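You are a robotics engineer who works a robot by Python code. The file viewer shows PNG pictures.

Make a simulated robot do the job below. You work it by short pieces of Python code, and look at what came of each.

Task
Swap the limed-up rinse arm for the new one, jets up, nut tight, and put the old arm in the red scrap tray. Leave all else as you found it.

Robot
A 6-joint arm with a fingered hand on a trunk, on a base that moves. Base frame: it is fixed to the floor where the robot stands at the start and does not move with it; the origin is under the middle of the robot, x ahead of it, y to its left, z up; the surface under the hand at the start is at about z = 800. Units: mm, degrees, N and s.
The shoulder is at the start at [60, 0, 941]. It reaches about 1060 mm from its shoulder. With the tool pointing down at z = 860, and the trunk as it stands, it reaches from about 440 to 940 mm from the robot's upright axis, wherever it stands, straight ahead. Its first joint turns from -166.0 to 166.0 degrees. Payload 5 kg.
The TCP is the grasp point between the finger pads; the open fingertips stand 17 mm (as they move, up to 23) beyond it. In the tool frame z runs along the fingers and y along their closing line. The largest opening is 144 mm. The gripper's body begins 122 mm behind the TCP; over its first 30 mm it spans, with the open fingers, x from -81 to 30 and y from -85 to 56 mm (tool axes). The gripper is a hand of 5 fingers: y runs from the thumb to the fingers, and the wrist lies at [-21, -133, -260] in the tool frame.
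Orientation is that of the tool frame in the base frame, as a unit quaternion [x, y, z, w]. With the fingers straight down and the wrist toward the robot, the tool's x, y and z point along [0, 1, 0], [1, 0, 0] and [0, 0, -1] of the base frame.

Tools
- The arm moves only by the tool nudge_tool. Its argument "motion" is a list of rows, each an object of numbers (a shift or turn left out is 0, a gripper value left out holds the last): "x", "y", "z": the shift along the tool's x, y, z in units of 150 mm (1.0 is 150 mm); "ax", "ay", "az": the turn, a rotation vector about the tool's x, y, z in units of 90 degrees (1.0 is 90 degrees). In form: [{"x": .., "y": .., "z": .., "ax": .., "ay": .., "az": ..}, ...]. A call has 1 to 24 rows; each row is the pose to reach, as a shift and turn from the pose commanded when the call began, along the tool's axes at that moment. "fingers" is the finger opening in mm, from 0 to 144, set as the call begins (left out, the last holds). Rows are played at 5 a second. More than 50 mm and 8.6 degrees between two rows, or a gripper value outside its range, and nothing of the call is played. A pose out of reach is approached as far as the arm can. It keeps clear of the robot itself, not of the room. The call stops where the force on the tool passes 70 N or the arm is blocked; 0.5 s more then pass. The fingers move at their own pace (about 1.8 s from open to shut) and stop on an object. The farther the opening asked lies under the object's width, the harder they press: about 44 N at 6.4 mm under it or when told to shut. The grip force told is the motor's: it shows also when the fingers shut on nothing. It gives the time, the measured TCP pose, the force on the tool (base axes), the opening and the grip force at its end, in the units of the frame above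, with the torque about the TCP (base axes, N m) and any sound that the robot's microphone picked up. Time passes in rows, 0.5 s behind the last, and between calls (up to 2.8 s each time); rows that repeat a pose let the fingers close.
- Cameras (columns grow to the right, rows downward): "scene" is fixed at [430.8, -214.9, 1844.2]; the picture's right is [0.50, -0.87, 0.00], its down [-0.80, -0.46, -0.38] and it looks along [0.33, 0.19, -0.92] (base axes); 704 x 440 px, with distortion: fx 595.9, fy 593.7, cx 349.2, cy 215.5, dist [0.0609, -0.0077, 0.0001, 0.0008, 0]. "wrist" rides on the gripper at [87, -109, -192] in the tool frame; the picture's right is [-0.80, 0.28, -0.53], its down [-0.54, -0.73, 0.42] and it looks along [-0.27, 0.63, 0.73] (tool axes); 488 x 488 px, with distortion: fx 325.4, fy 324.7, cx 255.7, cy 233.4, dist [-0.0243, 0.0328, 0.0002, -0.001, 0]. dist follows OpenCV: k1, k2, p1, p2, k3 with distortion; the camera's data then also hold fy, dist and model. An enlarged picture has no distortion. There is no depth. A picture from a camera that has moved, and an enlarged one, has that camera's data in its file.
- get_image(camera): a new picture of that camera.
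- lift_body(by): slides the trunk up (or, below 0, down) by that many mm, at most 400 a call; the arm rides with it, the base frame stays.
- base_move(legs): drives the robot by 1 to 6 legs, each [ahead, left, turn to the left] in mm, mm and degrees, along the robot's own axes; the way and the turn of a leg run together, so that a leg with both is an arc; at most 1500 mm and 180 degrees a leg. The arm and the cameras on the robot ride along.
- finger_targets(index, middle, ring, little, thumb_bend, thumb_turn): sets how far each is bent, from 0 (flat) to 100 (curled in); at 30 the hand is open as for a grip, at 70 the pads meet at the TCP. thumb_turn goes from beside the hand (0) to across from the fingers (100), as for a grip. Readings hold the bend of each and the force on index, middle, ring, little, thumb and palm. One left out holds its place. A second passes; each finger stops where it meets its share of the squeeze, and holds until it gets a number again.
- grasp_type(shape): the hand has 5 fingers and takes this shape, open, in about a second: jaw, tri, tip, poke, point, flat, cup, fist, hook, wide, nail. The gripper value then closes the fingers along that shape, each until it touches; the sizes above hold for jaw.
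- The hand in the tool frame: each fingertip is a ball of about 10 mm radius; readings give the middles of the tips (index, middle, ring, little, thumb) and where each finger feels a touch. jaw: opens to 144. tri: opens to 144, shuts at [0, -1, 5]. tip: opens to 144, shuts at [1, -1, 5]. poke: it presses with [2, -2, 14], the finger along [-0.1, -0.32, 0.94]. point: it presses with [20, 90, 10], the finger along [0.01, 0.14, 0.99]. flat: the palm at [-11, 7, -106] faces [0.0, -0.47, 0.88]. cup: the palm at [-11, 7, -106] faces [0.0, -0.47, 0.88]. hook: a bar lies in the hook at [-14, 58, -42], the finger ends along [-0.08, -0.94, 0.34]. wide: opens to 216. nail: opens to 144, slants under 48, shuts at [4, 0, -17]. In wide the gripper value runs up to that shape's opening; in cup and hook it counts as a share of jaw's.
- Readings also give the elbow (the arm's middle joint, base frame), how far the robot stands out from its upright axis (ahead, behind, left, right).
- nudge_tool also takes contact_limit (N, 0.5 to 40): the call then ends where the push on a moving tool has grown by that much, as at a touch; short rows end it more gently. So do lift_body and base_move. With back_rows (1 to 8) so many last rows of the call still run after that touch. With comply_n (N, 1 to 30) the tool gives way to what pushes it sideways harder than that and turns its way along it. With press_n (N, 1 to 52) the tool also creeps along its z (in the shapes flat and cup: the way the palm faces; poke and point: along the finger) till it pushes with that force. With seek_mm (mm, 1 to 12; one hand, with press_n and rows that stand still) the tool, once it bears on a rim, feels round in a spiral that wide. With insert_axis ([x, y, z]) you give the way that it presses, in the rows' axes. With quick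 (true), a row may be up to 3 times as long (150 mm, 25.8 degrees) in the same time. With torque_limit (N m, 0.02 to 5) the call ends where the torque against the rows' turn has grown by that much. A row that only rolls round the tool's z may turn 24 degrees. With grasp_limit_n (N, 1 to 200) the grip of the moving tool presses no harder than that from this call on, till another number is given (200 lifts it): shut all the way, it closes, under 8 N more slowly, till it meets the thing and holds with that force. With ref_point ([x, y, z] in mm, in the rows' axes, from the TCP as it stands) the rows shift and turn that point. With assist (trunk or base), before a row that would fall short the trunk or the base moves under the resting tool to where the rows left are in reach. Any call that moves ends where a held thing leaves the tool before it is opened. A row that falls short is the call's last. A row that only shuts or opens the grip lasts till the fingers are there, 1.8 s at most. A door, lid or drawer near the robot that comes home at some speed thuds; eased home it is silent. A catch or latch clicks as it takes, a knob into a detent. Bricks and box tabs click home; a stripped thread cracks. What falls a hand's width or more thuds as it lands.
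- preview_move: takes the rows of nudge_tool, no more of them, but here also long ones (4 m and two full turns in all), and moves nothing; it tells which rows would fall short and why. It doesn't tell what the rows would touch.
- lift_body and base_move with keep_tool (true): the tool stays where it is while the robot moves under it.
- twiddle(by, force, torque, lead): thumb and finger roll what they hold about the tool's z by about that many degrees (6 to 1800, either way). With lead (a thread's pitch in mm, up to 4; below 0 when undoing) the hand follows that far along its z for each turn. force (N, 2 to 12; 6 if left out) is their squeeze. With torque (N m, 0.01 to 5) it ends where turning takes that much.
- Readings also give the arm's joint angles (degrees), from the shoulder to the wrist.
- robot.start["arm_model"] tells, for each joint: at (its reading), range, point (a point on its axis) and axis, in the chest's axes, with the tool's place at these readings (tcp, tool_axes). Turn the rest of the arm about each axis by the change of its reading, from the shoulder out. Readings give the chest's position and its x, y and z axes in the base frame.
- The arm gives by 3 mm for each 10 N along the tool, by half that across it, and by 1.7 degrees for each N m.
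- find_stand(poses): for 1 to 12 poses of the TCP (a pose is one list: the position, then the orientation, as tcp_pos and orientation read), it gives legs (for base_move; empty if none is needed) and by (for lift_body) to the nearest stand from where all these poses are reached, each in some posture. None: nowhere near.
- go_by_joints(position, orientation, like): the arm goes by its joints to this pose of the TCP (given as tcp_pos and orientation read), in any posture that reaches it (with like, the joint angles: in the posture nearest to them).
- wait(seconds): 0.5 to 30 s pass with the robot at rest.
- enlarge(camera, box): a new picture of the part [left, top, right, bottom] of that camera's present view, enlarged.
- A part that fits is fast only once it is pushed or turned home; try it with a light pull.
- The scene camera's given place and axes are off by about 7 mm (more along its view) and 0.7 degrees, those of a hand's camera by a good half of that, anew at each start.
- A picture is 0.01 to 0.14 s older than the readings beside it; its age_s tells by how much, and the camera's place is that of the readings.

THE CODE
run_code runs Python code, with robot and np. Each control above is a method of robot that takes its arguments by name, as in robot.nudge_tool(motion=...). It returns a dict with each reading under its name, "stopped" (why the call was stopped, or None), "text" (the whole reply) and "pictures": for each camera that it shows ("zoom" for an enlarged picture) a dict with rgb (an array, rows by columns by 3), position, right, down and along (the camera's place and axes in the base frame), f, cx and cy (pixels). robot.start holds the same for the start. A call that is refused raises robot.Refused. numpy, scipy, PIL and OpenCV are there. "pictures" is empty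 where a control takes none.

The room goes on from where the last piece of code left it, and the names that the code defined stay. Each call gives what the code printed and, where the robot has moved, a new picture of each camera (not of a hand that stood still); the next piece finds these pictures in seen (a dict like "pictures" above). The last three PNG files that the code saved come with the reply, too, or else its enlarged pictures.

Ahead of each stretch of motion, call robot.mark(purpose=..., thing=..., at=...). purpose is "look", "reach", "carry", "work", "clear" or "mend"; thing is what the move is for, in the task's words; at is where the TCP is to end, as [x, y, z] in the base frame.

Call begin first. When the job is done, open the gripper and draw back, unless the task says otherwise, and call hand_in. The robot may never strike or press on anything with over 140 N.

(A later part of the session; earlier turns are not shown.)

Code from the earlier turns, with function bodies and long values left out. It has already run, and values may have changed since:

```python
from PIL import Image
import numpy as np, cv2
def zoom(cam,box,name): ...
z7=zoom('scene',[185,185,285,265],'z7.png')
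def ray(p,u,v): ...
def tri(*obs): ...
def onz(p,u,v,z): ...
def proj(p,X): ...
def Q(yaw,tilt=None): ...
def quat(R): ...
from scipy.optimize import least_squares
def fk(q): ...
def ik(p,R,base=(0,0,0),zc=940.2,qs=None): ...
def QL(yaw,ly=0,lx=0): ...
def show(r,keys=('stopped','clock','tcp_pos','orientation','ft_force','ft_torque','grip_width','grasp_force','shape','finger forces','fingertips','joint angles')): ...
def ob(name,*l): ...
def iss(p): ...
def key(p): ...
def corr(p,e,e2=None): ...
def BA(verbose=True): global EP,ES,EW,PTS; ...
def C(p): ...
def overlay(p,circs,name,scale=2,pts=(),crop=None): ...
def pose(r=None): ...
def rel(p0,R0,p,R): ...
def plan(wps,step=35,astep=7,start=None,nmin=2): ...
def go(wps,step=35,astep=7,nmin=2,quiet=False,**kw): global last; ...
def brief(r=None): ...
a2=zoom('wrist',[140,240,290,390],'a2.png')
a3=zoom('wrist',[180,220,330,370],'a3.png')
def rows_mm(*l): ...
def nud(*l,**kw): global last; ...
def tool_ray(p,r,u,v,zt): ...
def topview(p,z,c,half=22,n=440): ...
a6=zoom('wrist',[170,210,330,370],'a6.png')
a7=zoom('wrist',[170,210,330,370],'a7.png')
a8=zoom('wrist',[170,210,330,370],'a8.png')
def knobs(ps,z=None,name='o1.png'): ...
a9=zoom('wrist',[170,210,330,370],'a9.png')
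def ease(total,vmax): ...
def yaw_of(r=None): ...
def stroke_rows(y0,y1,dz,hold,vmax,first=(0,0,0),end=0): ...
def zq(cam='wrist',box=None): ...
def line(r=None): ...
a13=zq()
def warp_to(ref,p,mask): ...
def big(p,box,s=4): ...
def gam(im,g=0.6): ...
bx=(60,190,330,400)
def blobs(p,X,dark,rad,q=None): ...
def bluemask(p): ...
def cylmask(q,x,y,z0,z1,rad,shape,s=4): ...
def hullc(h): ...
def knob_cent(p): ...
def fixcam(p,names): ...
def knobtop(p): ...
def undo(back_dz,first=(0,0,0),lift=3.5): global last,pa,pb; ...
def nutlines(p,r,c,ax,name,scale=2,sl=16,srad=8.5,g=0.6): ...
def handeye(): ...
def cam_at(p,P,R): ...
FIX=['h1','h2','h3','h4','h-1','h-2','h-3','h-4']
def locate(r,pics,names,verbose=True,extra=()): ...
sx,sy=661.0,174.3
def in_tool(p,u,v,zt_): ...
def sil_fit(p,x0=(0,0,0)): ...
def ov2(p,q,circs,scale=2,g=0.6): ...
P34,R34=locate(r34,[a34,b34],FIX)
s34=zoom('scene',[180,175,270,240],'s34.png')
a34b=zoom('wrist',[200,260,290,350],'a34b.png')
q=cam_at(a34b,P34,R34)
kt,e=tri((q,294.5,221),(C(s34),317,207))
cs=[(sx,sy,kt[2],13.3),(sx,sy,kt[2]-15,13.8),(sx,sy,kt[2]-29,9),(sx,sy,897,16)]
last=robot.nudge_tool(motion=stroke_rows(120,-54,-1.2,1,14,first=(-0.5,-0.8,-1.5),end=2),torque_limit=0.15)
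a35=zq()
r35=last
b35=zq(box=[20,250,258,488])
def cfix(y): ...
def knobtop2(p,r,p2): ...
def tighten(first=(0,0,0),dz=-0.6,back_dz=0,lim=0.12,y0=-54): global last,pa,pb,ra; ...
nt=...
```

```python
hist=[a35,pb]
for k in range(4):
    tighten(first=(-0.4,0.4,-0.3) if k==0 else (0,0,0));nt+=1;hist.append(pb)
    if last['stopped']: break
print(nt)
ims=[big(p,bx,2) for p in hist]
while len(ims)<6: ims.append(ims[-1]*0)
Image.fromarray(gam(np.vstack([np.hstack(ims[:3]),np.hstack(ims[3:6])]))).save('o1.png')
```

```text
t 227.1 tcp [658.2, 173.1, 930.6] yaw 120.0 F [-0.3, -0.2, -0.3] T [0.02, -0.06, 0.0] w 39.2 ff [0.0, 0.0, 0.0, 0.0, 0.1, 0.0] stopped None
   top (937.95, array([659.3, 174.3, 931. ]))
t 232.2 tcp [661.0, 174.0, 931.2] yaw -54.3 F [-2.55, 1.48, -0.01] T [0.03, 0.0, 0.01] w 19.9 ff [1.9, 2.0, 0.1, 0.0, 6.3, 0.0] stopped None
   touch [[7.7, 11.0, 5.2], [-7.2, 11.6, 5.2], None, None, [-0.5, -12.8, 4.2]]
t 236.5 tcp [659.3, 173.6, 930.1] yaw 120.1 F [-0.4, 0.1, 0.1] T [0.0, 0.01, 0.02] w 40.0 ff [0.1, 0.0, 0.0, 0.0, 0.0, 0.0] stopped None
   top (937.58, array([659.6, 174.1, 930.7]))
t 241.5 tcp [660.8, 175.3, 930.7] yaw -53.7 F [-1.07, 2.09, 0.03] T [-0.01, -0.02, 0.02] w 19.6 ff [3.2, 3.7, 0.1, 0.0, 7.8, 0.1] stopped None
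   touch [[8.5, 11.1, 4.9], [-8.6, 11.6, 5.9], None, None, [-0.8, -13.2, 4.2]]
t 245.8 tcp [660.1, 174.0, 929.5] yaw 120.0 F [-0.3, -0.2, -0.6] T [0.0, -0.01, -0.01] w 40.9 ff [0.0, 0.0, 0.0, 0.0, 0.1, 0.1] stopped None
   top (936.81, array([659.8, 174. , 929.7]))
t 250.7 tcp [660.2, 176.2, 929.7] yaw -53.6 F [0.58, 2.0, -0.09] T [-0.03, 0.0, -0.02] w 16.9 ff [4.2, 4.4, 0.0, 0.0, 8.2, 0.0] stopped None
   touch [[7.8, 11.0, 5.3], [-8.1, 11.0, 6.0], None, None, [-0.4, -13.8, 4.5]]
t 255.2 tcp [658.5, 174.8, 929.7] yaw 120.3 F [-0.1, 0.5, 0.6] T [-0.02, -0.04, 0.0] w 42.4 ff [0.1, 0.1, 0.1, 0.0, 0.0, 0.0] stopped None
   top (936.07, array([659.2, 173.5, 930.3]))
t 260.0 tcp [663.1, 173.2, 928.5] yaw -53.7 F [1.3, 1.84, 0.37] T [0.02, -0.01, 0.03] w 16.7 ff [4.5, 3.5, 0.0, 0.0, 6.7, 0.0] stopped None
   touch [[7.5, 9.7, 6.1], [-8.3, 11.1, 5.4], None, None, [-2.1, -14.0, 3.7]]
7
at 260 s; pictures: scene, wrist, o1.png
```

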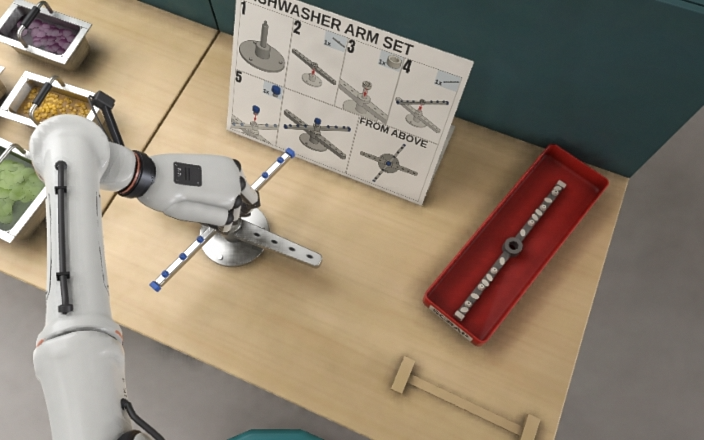

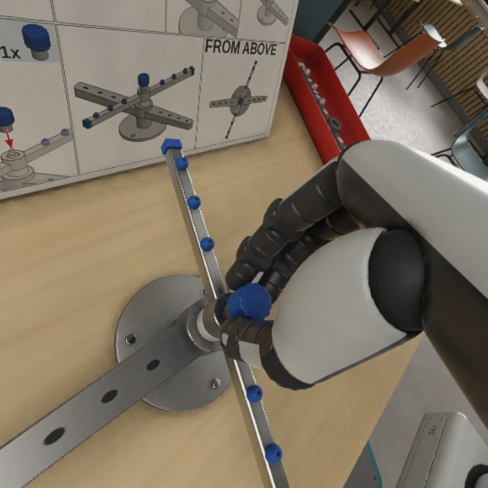

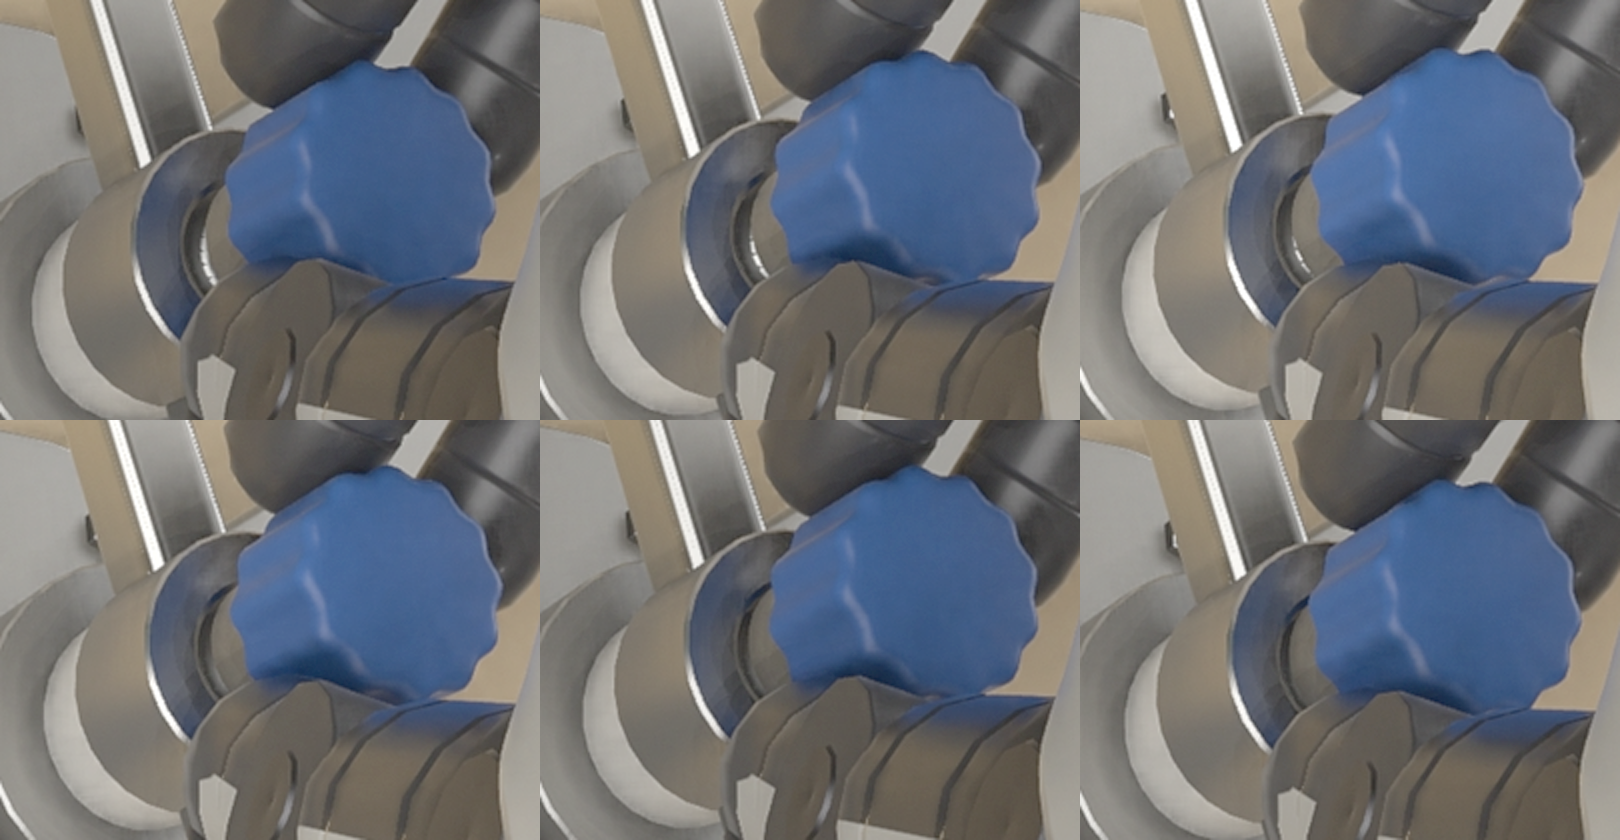

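```python
def tighten2(grip,lim,vmax=12,first=(0,0,0),y0=None,y1=-54,ys=120):
    global last,pa,pb,ra
    y0=yaw_of() if y0 is None else y0
    last=robot.nudge_tool(motion=stroke_rows(y0,ys,0,2,23,first=first),fingers=40);line();ra=last
    pa=zq()
    last=robot.nudge_tool(motion=stroke_rows(ys,y1,-0.6*(ys-y1)/174,5,vmax,end=2),fingers=0,grasp_limit_n=grip,torque_limit=lim);brief()
    pb=zq()
    Image.fromarray(gam(np.hstack([big(pa,bx,2),big(pb,bx,2)]))).save('o1.png')
tighten2(13,0.1,first=(0.2,0.3,-0.4))
```

```text
t 264.4 tcp [659.5, 176.1, 929.2] yaw 119.9 F [0.5, -0.1, 0.1] T [0.04, 0.02, -0.01] w 37.9 ff [0.1, 0.0, 0.0, 0.1, 0.0, 0.0] stopped None
clock: 270.4
tcp_pos: [661.3, 174.6, 927.6]
orientation: [0.951, 0.308, 0.001, -0.001]
ft_force: [-1.3, 0.9, -1.6]
mean force: [-0.33, 0.4, -0.36]
ft_torque: [-0.03, 0.01, 0.05]
grip_width: 16.7
grasp_force: 13.4
shape: tri
bend: [67.0, 66.0, 100.0, 100.0, 64.0, 100.0]
finger forces: [6.2, 5.5, 0.0, 0.0, 11.7, 0.0]
fingertips: [[13.7, 15.3, 5.7], [-12.7, 17.1, 6.1], [-34.9, -6.9, -92.8], [-52.1, -6.5, -99.9], [0.7, -22.2, 4.0]]
touch: [[9.0, 9.4, 5.1], [-8.3, 9.5, 6.2], -, -, [1.4, -13.9, 3.7]]
joint angles: [-41.1, 20.9, 0.0, 84.1, -67.9, 101.9, 76.5]
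joints allow a turn about the tool's z of: [50.0, -200.0]
yaw -54.11 zaxis [ 0.0013  0.0025 -1.    ]
at 270 s; pictures: scene, wrist, o1.png
```

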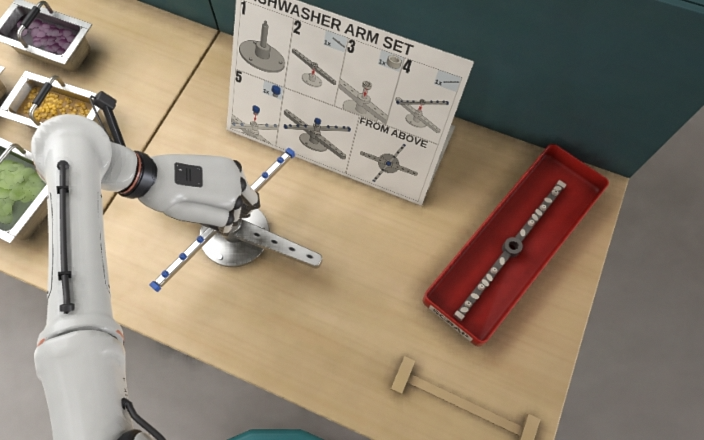

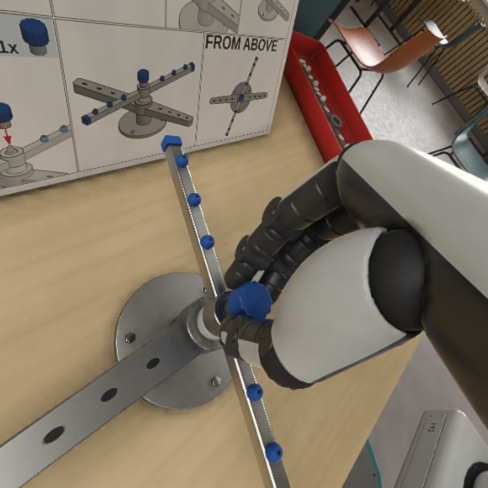

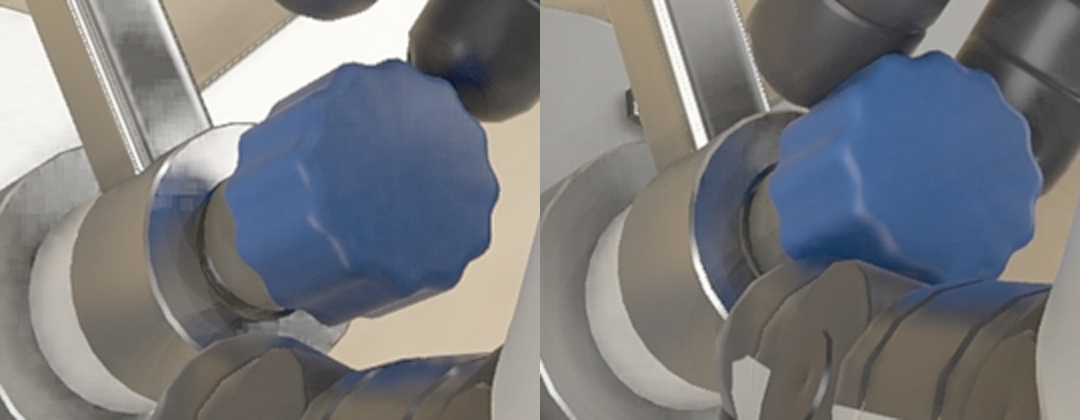

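```python
tighten2(26,0.22,vmax=8,first=(0,0,-0.2),ys=110,y1=-10)
r40=last;a40=pb
knobs([(pa,931),(pb,931)],name='o2.png')
```

```text
t 274.8 tcp [658.8, 173.8, 929.6] yaw 109.8 F [-0.4, 0.5, 0.0] T [-0.02, -0.02, -0.01] w 39.4 ff [0.0, 0.0, 0.1, 0.0, 0.0, 0.0] stopped None
clock: 279.9
tcp_pos: [660.1, 176.2, 926.8]
orientation: [0.647, 0.763, 0.009, 0.001]
ft_force: [-3.8, 2.1, 0.1]
ft_torque: [0.0, 0.04, 0.26]
grip_width: 15.8
grasp_force: 25.8
shape: tri
bend: [69.0, 66.0, 100.0, 100.0, 63.0, 100.0]
finger forces: [16.8, 12.1, 0.1, 0.1, 23.5, 0.1]
fingertips: [[13.0, 12.9, 4.2], [-13.5, 17.9, 5.8], [-36.1, -5.5, -92.6], [-51.7, -8.1, -101.5], [-4.4, -20.9, 2.8]]
touch: [[7.4, 7.9, 5.0], [-10.3, 11.6, 5.7], -, -, [-3.8, -13.1, 2.7]]
joint angles: [-32.6, 1.9, 0.0, 108.6, -39.9, 45.0, 35.4]
joints allow a turn about the tool's z of: [110.0, -140.0]
stopped in row 19: the torque grew by the amount asked; the commanded pose is now the measured one
yaw 9.4 zaxis [ 0.0132  0.0124 -0.9998]
at 280 s; pictures: scene, wrist, o1.png, o2.png
```

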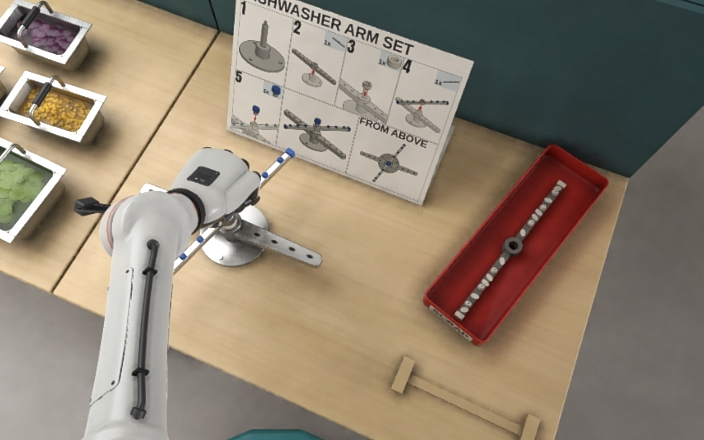

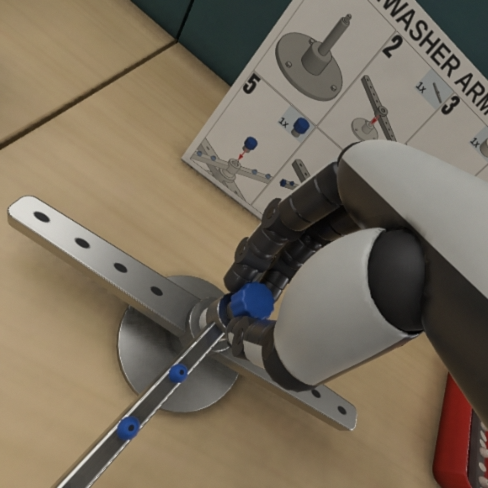

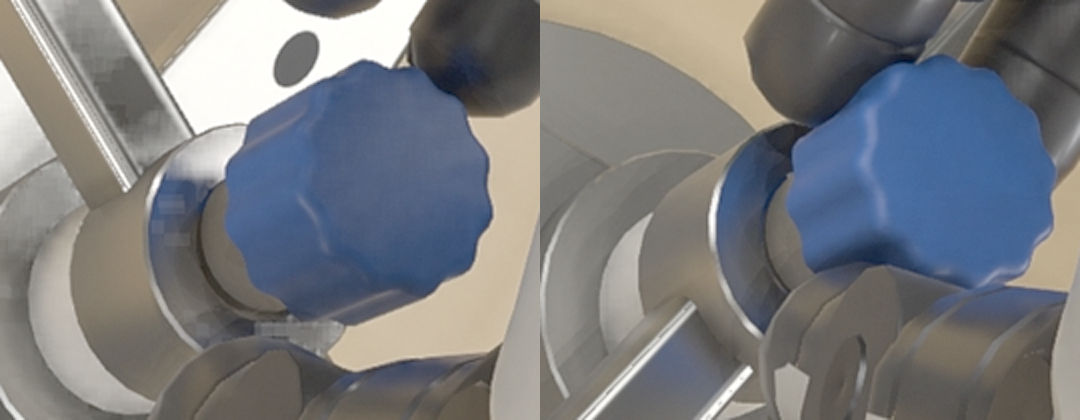

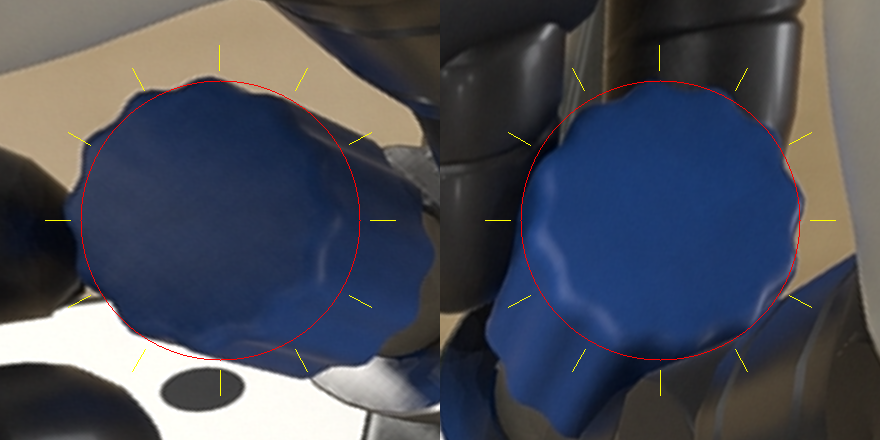

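```python
nud(*[(0,0,0,0,0,a) for a in (0,0,2,4,6,8,10,12,14,16)],torque_limit=0.15,ref_point=[-1.8,0.2,0],fingers=0,grasp_limit_n=42)
a41=zq();r41=last
knobs([(a7,931),(a40,931),(a41,931)],name='o2.png')
```

```text
clock: 281.4
tcp_pos: [660.0, 175.7, 926.8]
orientation: [0.67, 0.742, 0.008, 0.002]
ft_force: [-3.5, -0.5, 0.3]
ft_torque: [0.0, -0.02, 0.38]
grip_width: 13.3
grasp_force: 41.5
shape: tri
bend: [69.0, 66.0, 100.0, 100.0, 63.0, 100.0]
finger forces: [26.0, 21.3, 0.0, 0.1, 39.7, 0.0]
fingertips: [[13.8, 12.1, 4.6], [-13.5, 17.3, 6.2], [-34.6, -5.8, -93.0], [-51.7, -8.1, -101.5], [-3.2, -19.9, 2.6]]
touch: [[7.9, 9.2, 5.2], [-8.9, 12.6, 6.0], -, -, [-2.6, -13.1, 2.8]]
joint angles: [-33.6, 2.3, 0.0, 108.2, -43.5, 47.5, 40.4]
joints allow a turn about the tool's z of: [110.0, -140.0]
stopped in row 6: the torque grew by the amount asked; the commanded pose is now the measured one
yaw 5.83 zaxis [ 0.0137  0.0092 -0.9999]
at 281 s; pictures: scene, wrist, o2.png
```

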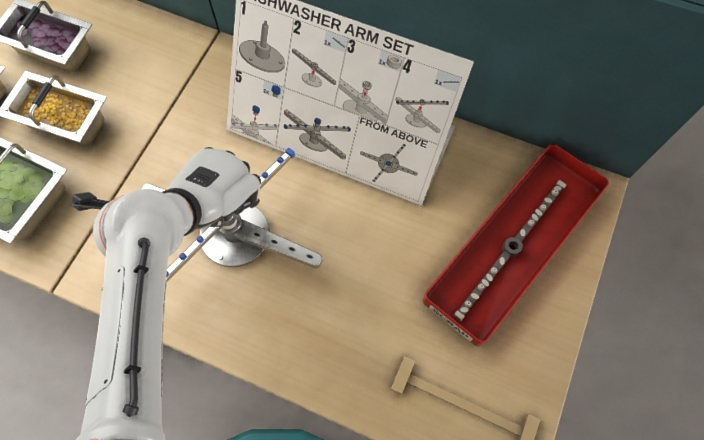

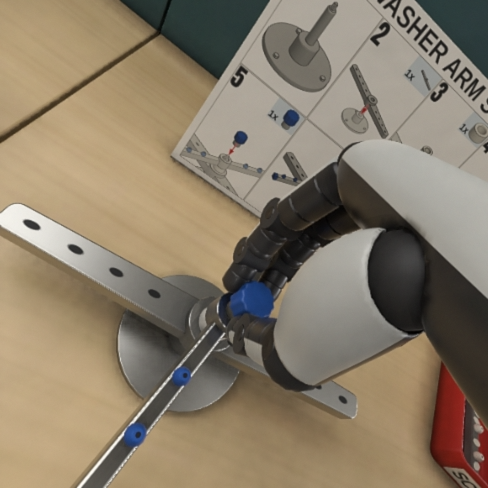

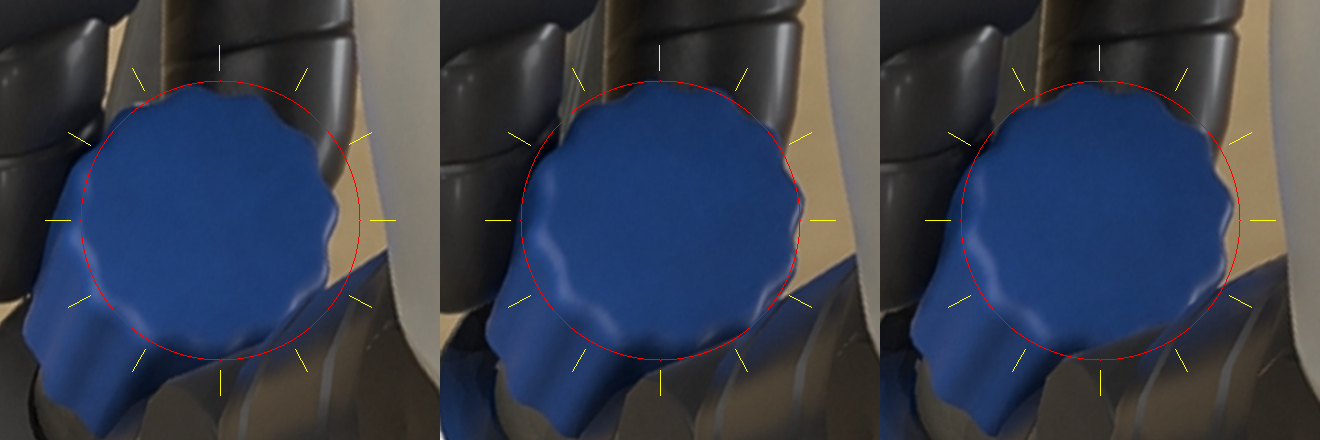

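```python
def phase(p,q,a0,a1,z=931):
    n=600;half=20;xs=np.linspace(-half,half,n);X,Y=np.meshgrid(xs,xs)
    P=np.stack([sx+X,sy+Y,np.full_like(X,z)],-1)-q['position']
    d=P@q['along'];u=q['f']*(P@q['right'])/d+q['cx'];v=q['f']*(P@q['down'])/d+q['cy']
    im=cv2.GaussianBlur(cv2.remap(np.ascontiguousarray(p['rgb']),u.astype(np.float32),v.astype(np.float32),cv2.INTER_CUBIC),(0,0),2).astype(np.float32)
    b=im[...,2]-im[...,0]
    A=np.radians(np.arange(a0,a1,1.));rr=np.linspace(10,17,141);pts=[]
    for a in A:
        pr=cv2.remap(b,((rr*np.cos(a)+half)/(2*half)*(n-1)).astype(np.float32)[None],((rr*np.sin(a)+half)/(2*half)*(n-1)).astype(np.float32)[None],cv2.INTER_LINEAR)[0]
        g=np.convolve(np.gradient(pr),np.ones(5)/5,'same');i=np.argmin(g[3:-3])+3;pts.append([rr[i]*np.cos(a),rr[i]*np.sin(a)])
    pts=np.array(pts)
    def f(x):
        dx=pts-x[:2];t=np.arctan2(dx[:,1],dx[:,0]);return np.r_[np.hypot(*dx.T)-x[2]-x[3]*np.cos(12*(t-np.radians(x[4]))),(x[2]-13.1)*3]
    s=min((least_squares(f,[0,0,13.1,.4,ph],loss='soft_l1',f_scale=.1) for ph in (0,8,15,22)),key=lambda s:s.cost)
    x=s.x.copy()
    if x[3]<0: x[3]*=-1;x[4]+=15
    x[4]%=30;return x.round(2),round(float(np.std(s.fun)),2)
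b41=zq(box=[0,160,260,420]);P41,R41=locate(r41,[a41,b41],FIX)
for nm,p,q,a0,a1 in [('z7',z7,C(z7),-50,110),('a2',a2,C(a2),-40,110),('a3',a3,C(a3),-40,110),('a6',a6,C(a6),-110,40),('a7',a7,C(a7),-125,10),('a8',a8,C(a8),-110,20),('a9',a9,C(a9),-80,30),('a40',a40,C(a40),-125,10),('a41',a41,cam_at(a41,P41,R41),-125,10)]:
    print(nm,*phase(p,q,a0,a1))
```

```text
TCP [659.79 176.04 927.29] d [-0.21  0.34  0.49  0.02  0.01  0.05] zaxis [ 0.0135  0.0096 -0.9999] yaw 5.88 ['h-1', 'h-2', 'h-3', 'h-4'] res 0.5
z7 [-0.16 -0.16 13.49  0.43  5.53] 0.22
a2 [-0.25  0.27 13.3   0.47  5.47] 0.07
a3 [-0.32  0.13 13.27  0.46  5.62] 0.07
a6 [-0.54 -0.34 13.26  0.46  5.45] 0.06
a7 [-0.29  1.9  13.38  0.45  5.62] 0.42
a8 [-0.33  0.41 13.34  0.43  5.27] 0.12
a9 [ 0.76 -0.56 13.24  0.46 12.13] 0.13
a40 [ 0.08 -0.63 13.48  0.49  7.24] 0.19
a41 [-0.1  -0.11 13.34  0.46  7.38] 0.11
at 281 s; pictures: 238_zoom.png
```

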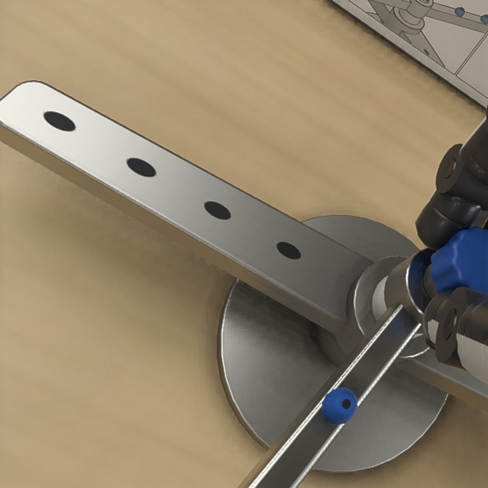

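```python
nud(*[(0,0,0,0,0,a) for a in (1.5,3,4.5,6,7.5,9,10.5,12)],torque_limit=0.12,ref_point=[-1.8,0.2,0])
a42=zq();r42=last;b42=zq(box=[0,160,260,420]);P42,R42=locate(r42,[a42,b42],FIX)
print(*phase(a42,cam_at(a42,P42,R42),-125,10))
Image.fromarray(gam(np.hstack([big(a7,bx,2),big(a42,bx,2)]))).save('o1.png')
```

```text
clock: 282.6
tcp_pos: [659.7, 170.2, 927.9]
orientation: [0.684, 0.729, 0.008, 0.004]
ft_force: [-4.9, -12.3, 1.1]
ft_torque: [-0.03, -0.08, 0.17]
grip_width: 11.1
grasp_force: 42.2
shape: tri
bend: [67.0, 71.0, 100.0, 100.0, 63.0, 100.0]
finger forces: [28.0, 20.0, 0.1, 0.1, 38.2, 0.1]
fingertips: [[18.9, 13.7, 4.3], [-13.8, 9.9, 3.5], [-34.6, -5.8, -93.0], [-51.7, -8.1, -101.5], [2.4, -19.1, 3.0]]
touch: [[14.9, 9.0, 5.3], [-8.6, 7.1, 3.3], -, -, [3.7, -12.0, 3.2]]
joint angles: [-33.9, 2.2, 0.0, 108.2, -45.5, 49.0, 42.9]
joints allow a turn about the tool's z of: [110.0, -140.0]
stopped in row 3: the torque grew by the amount asked; the commanded pose is now the measured one
yaw 3.65 zaxis [ 0.0168  0.0062 -0.9998]
TCP [659.74 169.71 927.84] d [ 0.04 -0.49 -0.06 -0.07 -0.01  0.02] zaxis [ 0.0169  0.005  -0.9998] yaw 3.67 ['h-1', 'h-2', 'h-3', 'h-4'] res 0.5
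[-0.29 -0.22 13.38  0.44  8.13] 0.31
at 283 s; pictures: scene, wrist, o1.png
```

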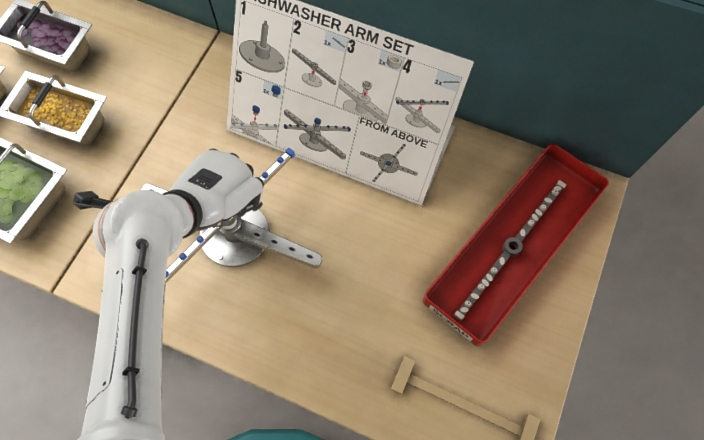

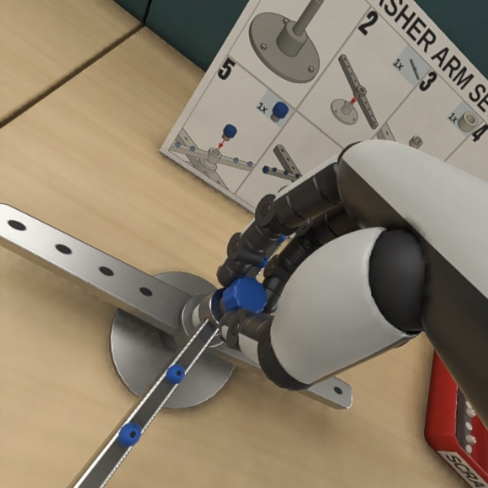

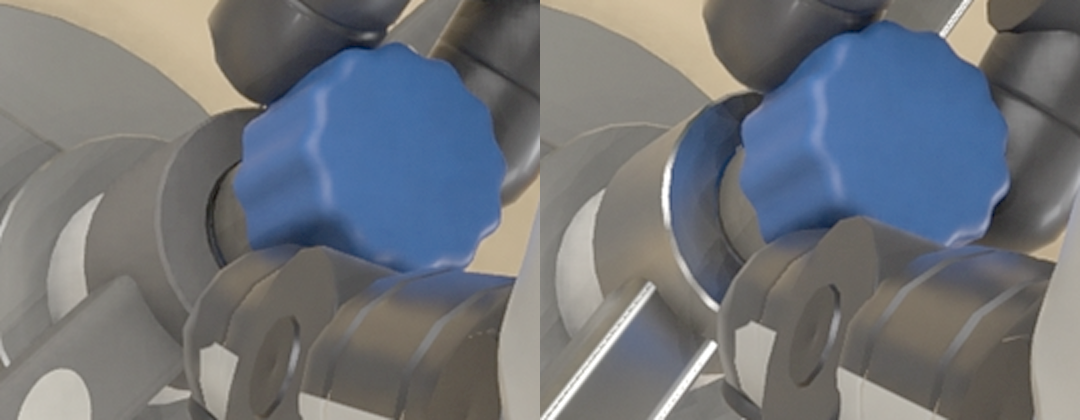

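```python
p0,R0=pose()
robot.mark(purpose='clear',thing='nut',at=[560,0,1020])
rows=[dict(x=0,y=0,z=0)]*4+plan([([p0[0],p0[1]+1,965],Q(4)),([635,130,1010],Q(4)),([560,0,1020],Q(4))],step=30)
last=robot.nudge_tool(motion=rows,fingers=80,grasp_limit_n=200);brief();r43=last
s43=zoom('scene',[185,185,285,265],'s43.png')
a43=zoom('wrist',[0,40,200,240],'a43.png')
s44=zoom('scene',[410,135,630,360],'s44.png')
```

```text
clock: 289.6
tcp_pos: [562.0, 4.0, 1016.7]
orientation: [0.681, 0.732, 0.0, -0.002]
ft_force: [0.4, -0.7, 0.2]
ft_torque: [0.01, 0.01, -0.02]
grip_width: 80.2
grasp_force: 0.0
shape: tri
bend: [48.0, 48.0, 95.0, 96.0, 47.0, 100.0]
finger forces: [0.1, 0.1, 0.0, 0.1, 0.0, 0.1]
fingertips: [[12.3, 49.9, 5.1], [-12.1, 49.8, 5.4], [-34.9, -10.5, -78.0], [-50.9, -12.5, -87.9], [0.2, -50.3, 5.1]]
joint angles: [-20.2, -27.9, 0.0, 122.5, -33.1, 60.6, 12.7]
joints allow a turn about the tool's z of: [130.0, -130.0]
yaw 4.13 zaxis [-0.0029  0.0027 -1.    ]
s43.png (442, 704, 3) {'position': array([ 430.8, -214.9, 1844.2]), 'right': array([ 0.4951, -0.8688,  0.    ]), 'down': array([-0.8029, -0.4576, -0.3819]), 'along': array([ 0.3318,  0.1891, -0.9242]), 'f': 3282.2, 'cx': 978.9, 'cy': 168.2, 'age_s': 0.119}
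a43.png (488, 488, 3) {'position': array([ 447. ,   84.8, 1207.8]), 'right': array([ 0.341 , -0.7755,  0.5313]), 'down': array([-0.6864, -0.5917, -0.423 ]), 'along': array([ 0.6423, -0.2205, -0.7341]), 'f': 789.0, 'cx': 621.4, 'cy': 471.9, 'age_s': 0.033}
s44.png (442, 704, 3) {'position': array([ 430.8, -214.9, 1844.2]), 'right': array([ 0.4951, -0.8688,  0.    ]), 'down': array([-0.8029, -0.4576, -0.3819]), 'along': array([ 0.3318,  0.1891, -0.9242]), 'f': 1169.2, 'cx': 20.9, 'cy': 158.1, 'age_s': 0.119}
at 290 s; pictures: scene, wrist, s43.png, a43.png, s44.png
```

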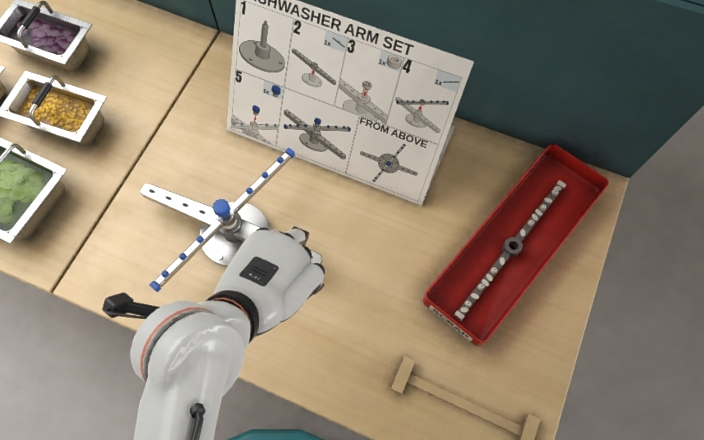

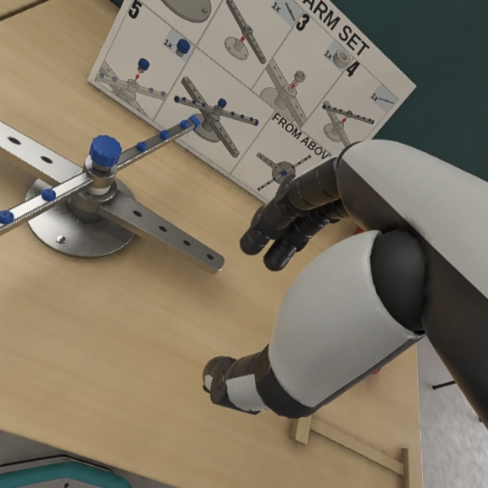

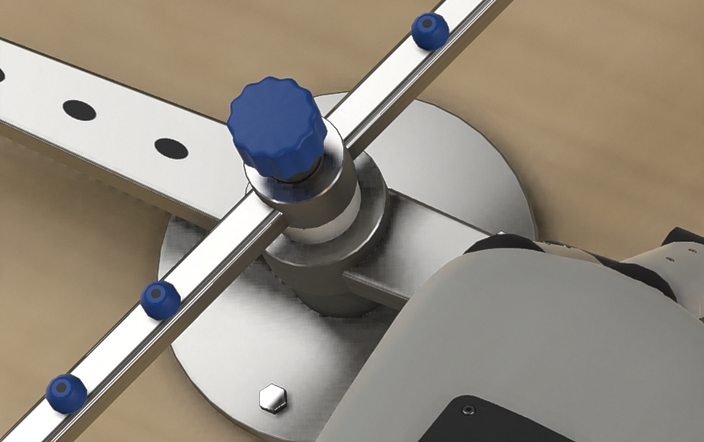

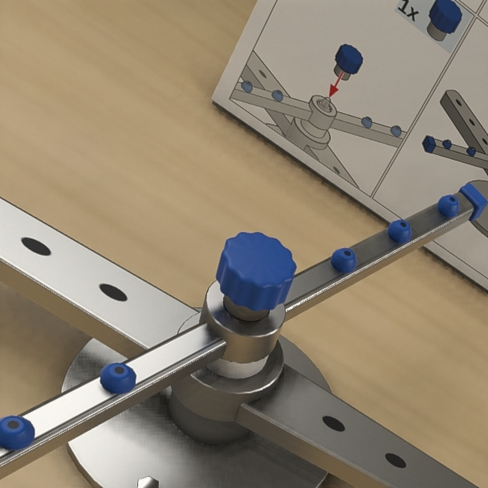

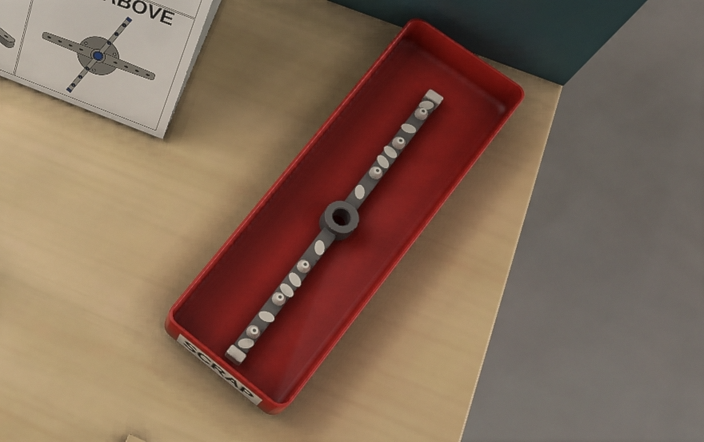

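```python
print('before',knob_cent(z7),phase(z7,C(z7),-50,110));print('after',knob_cent(s43),phase(s43,C(s43),-50,110))
Image.fromarray(np.hstack([big(z7,(200,50,400,270),3),big(s43,(200,50,400,270),3)])).save('o1.png')
```

```text
before (array([277.44653492, 127.34962101]), np.int32(7388)) (array([-0.16, -0.16, 13.49,  0.43,  5.53]), 0.22)
after (array([277.06277293, 127.1043941 ]), np.int32(7328)) (array([-0.19, -0.18, 13.54,  0.43,  7.95]), 0.17)
at 290 s; pictures: o1.png
```

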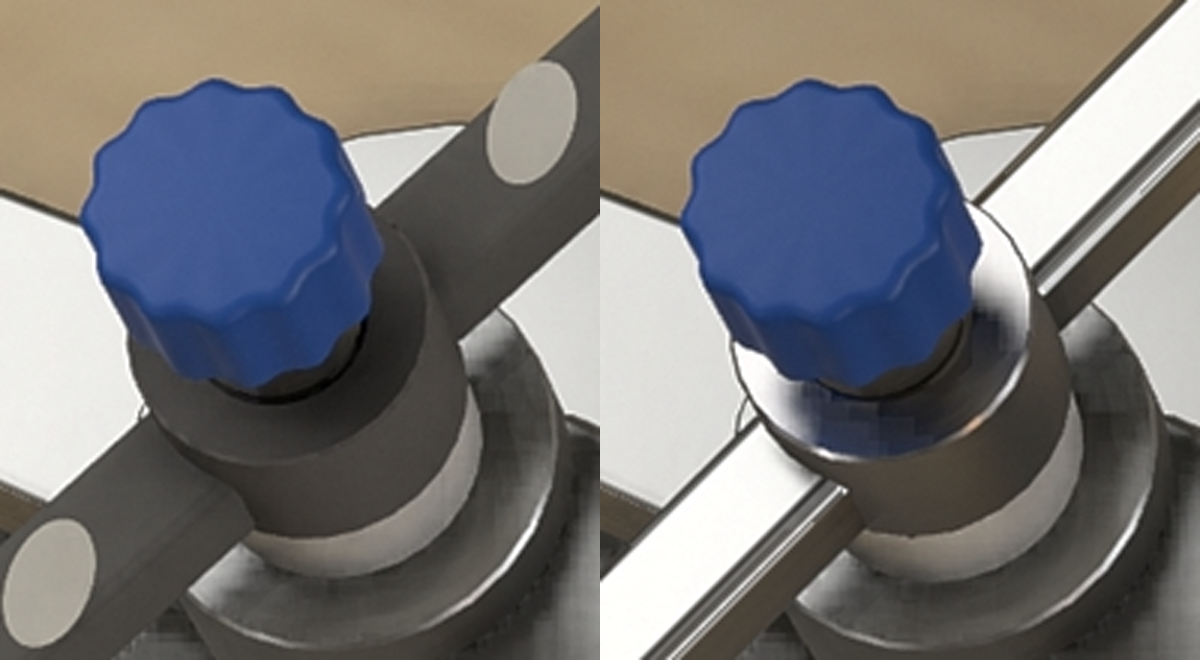

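Request:
hand_in()

```text
Handed in.
```

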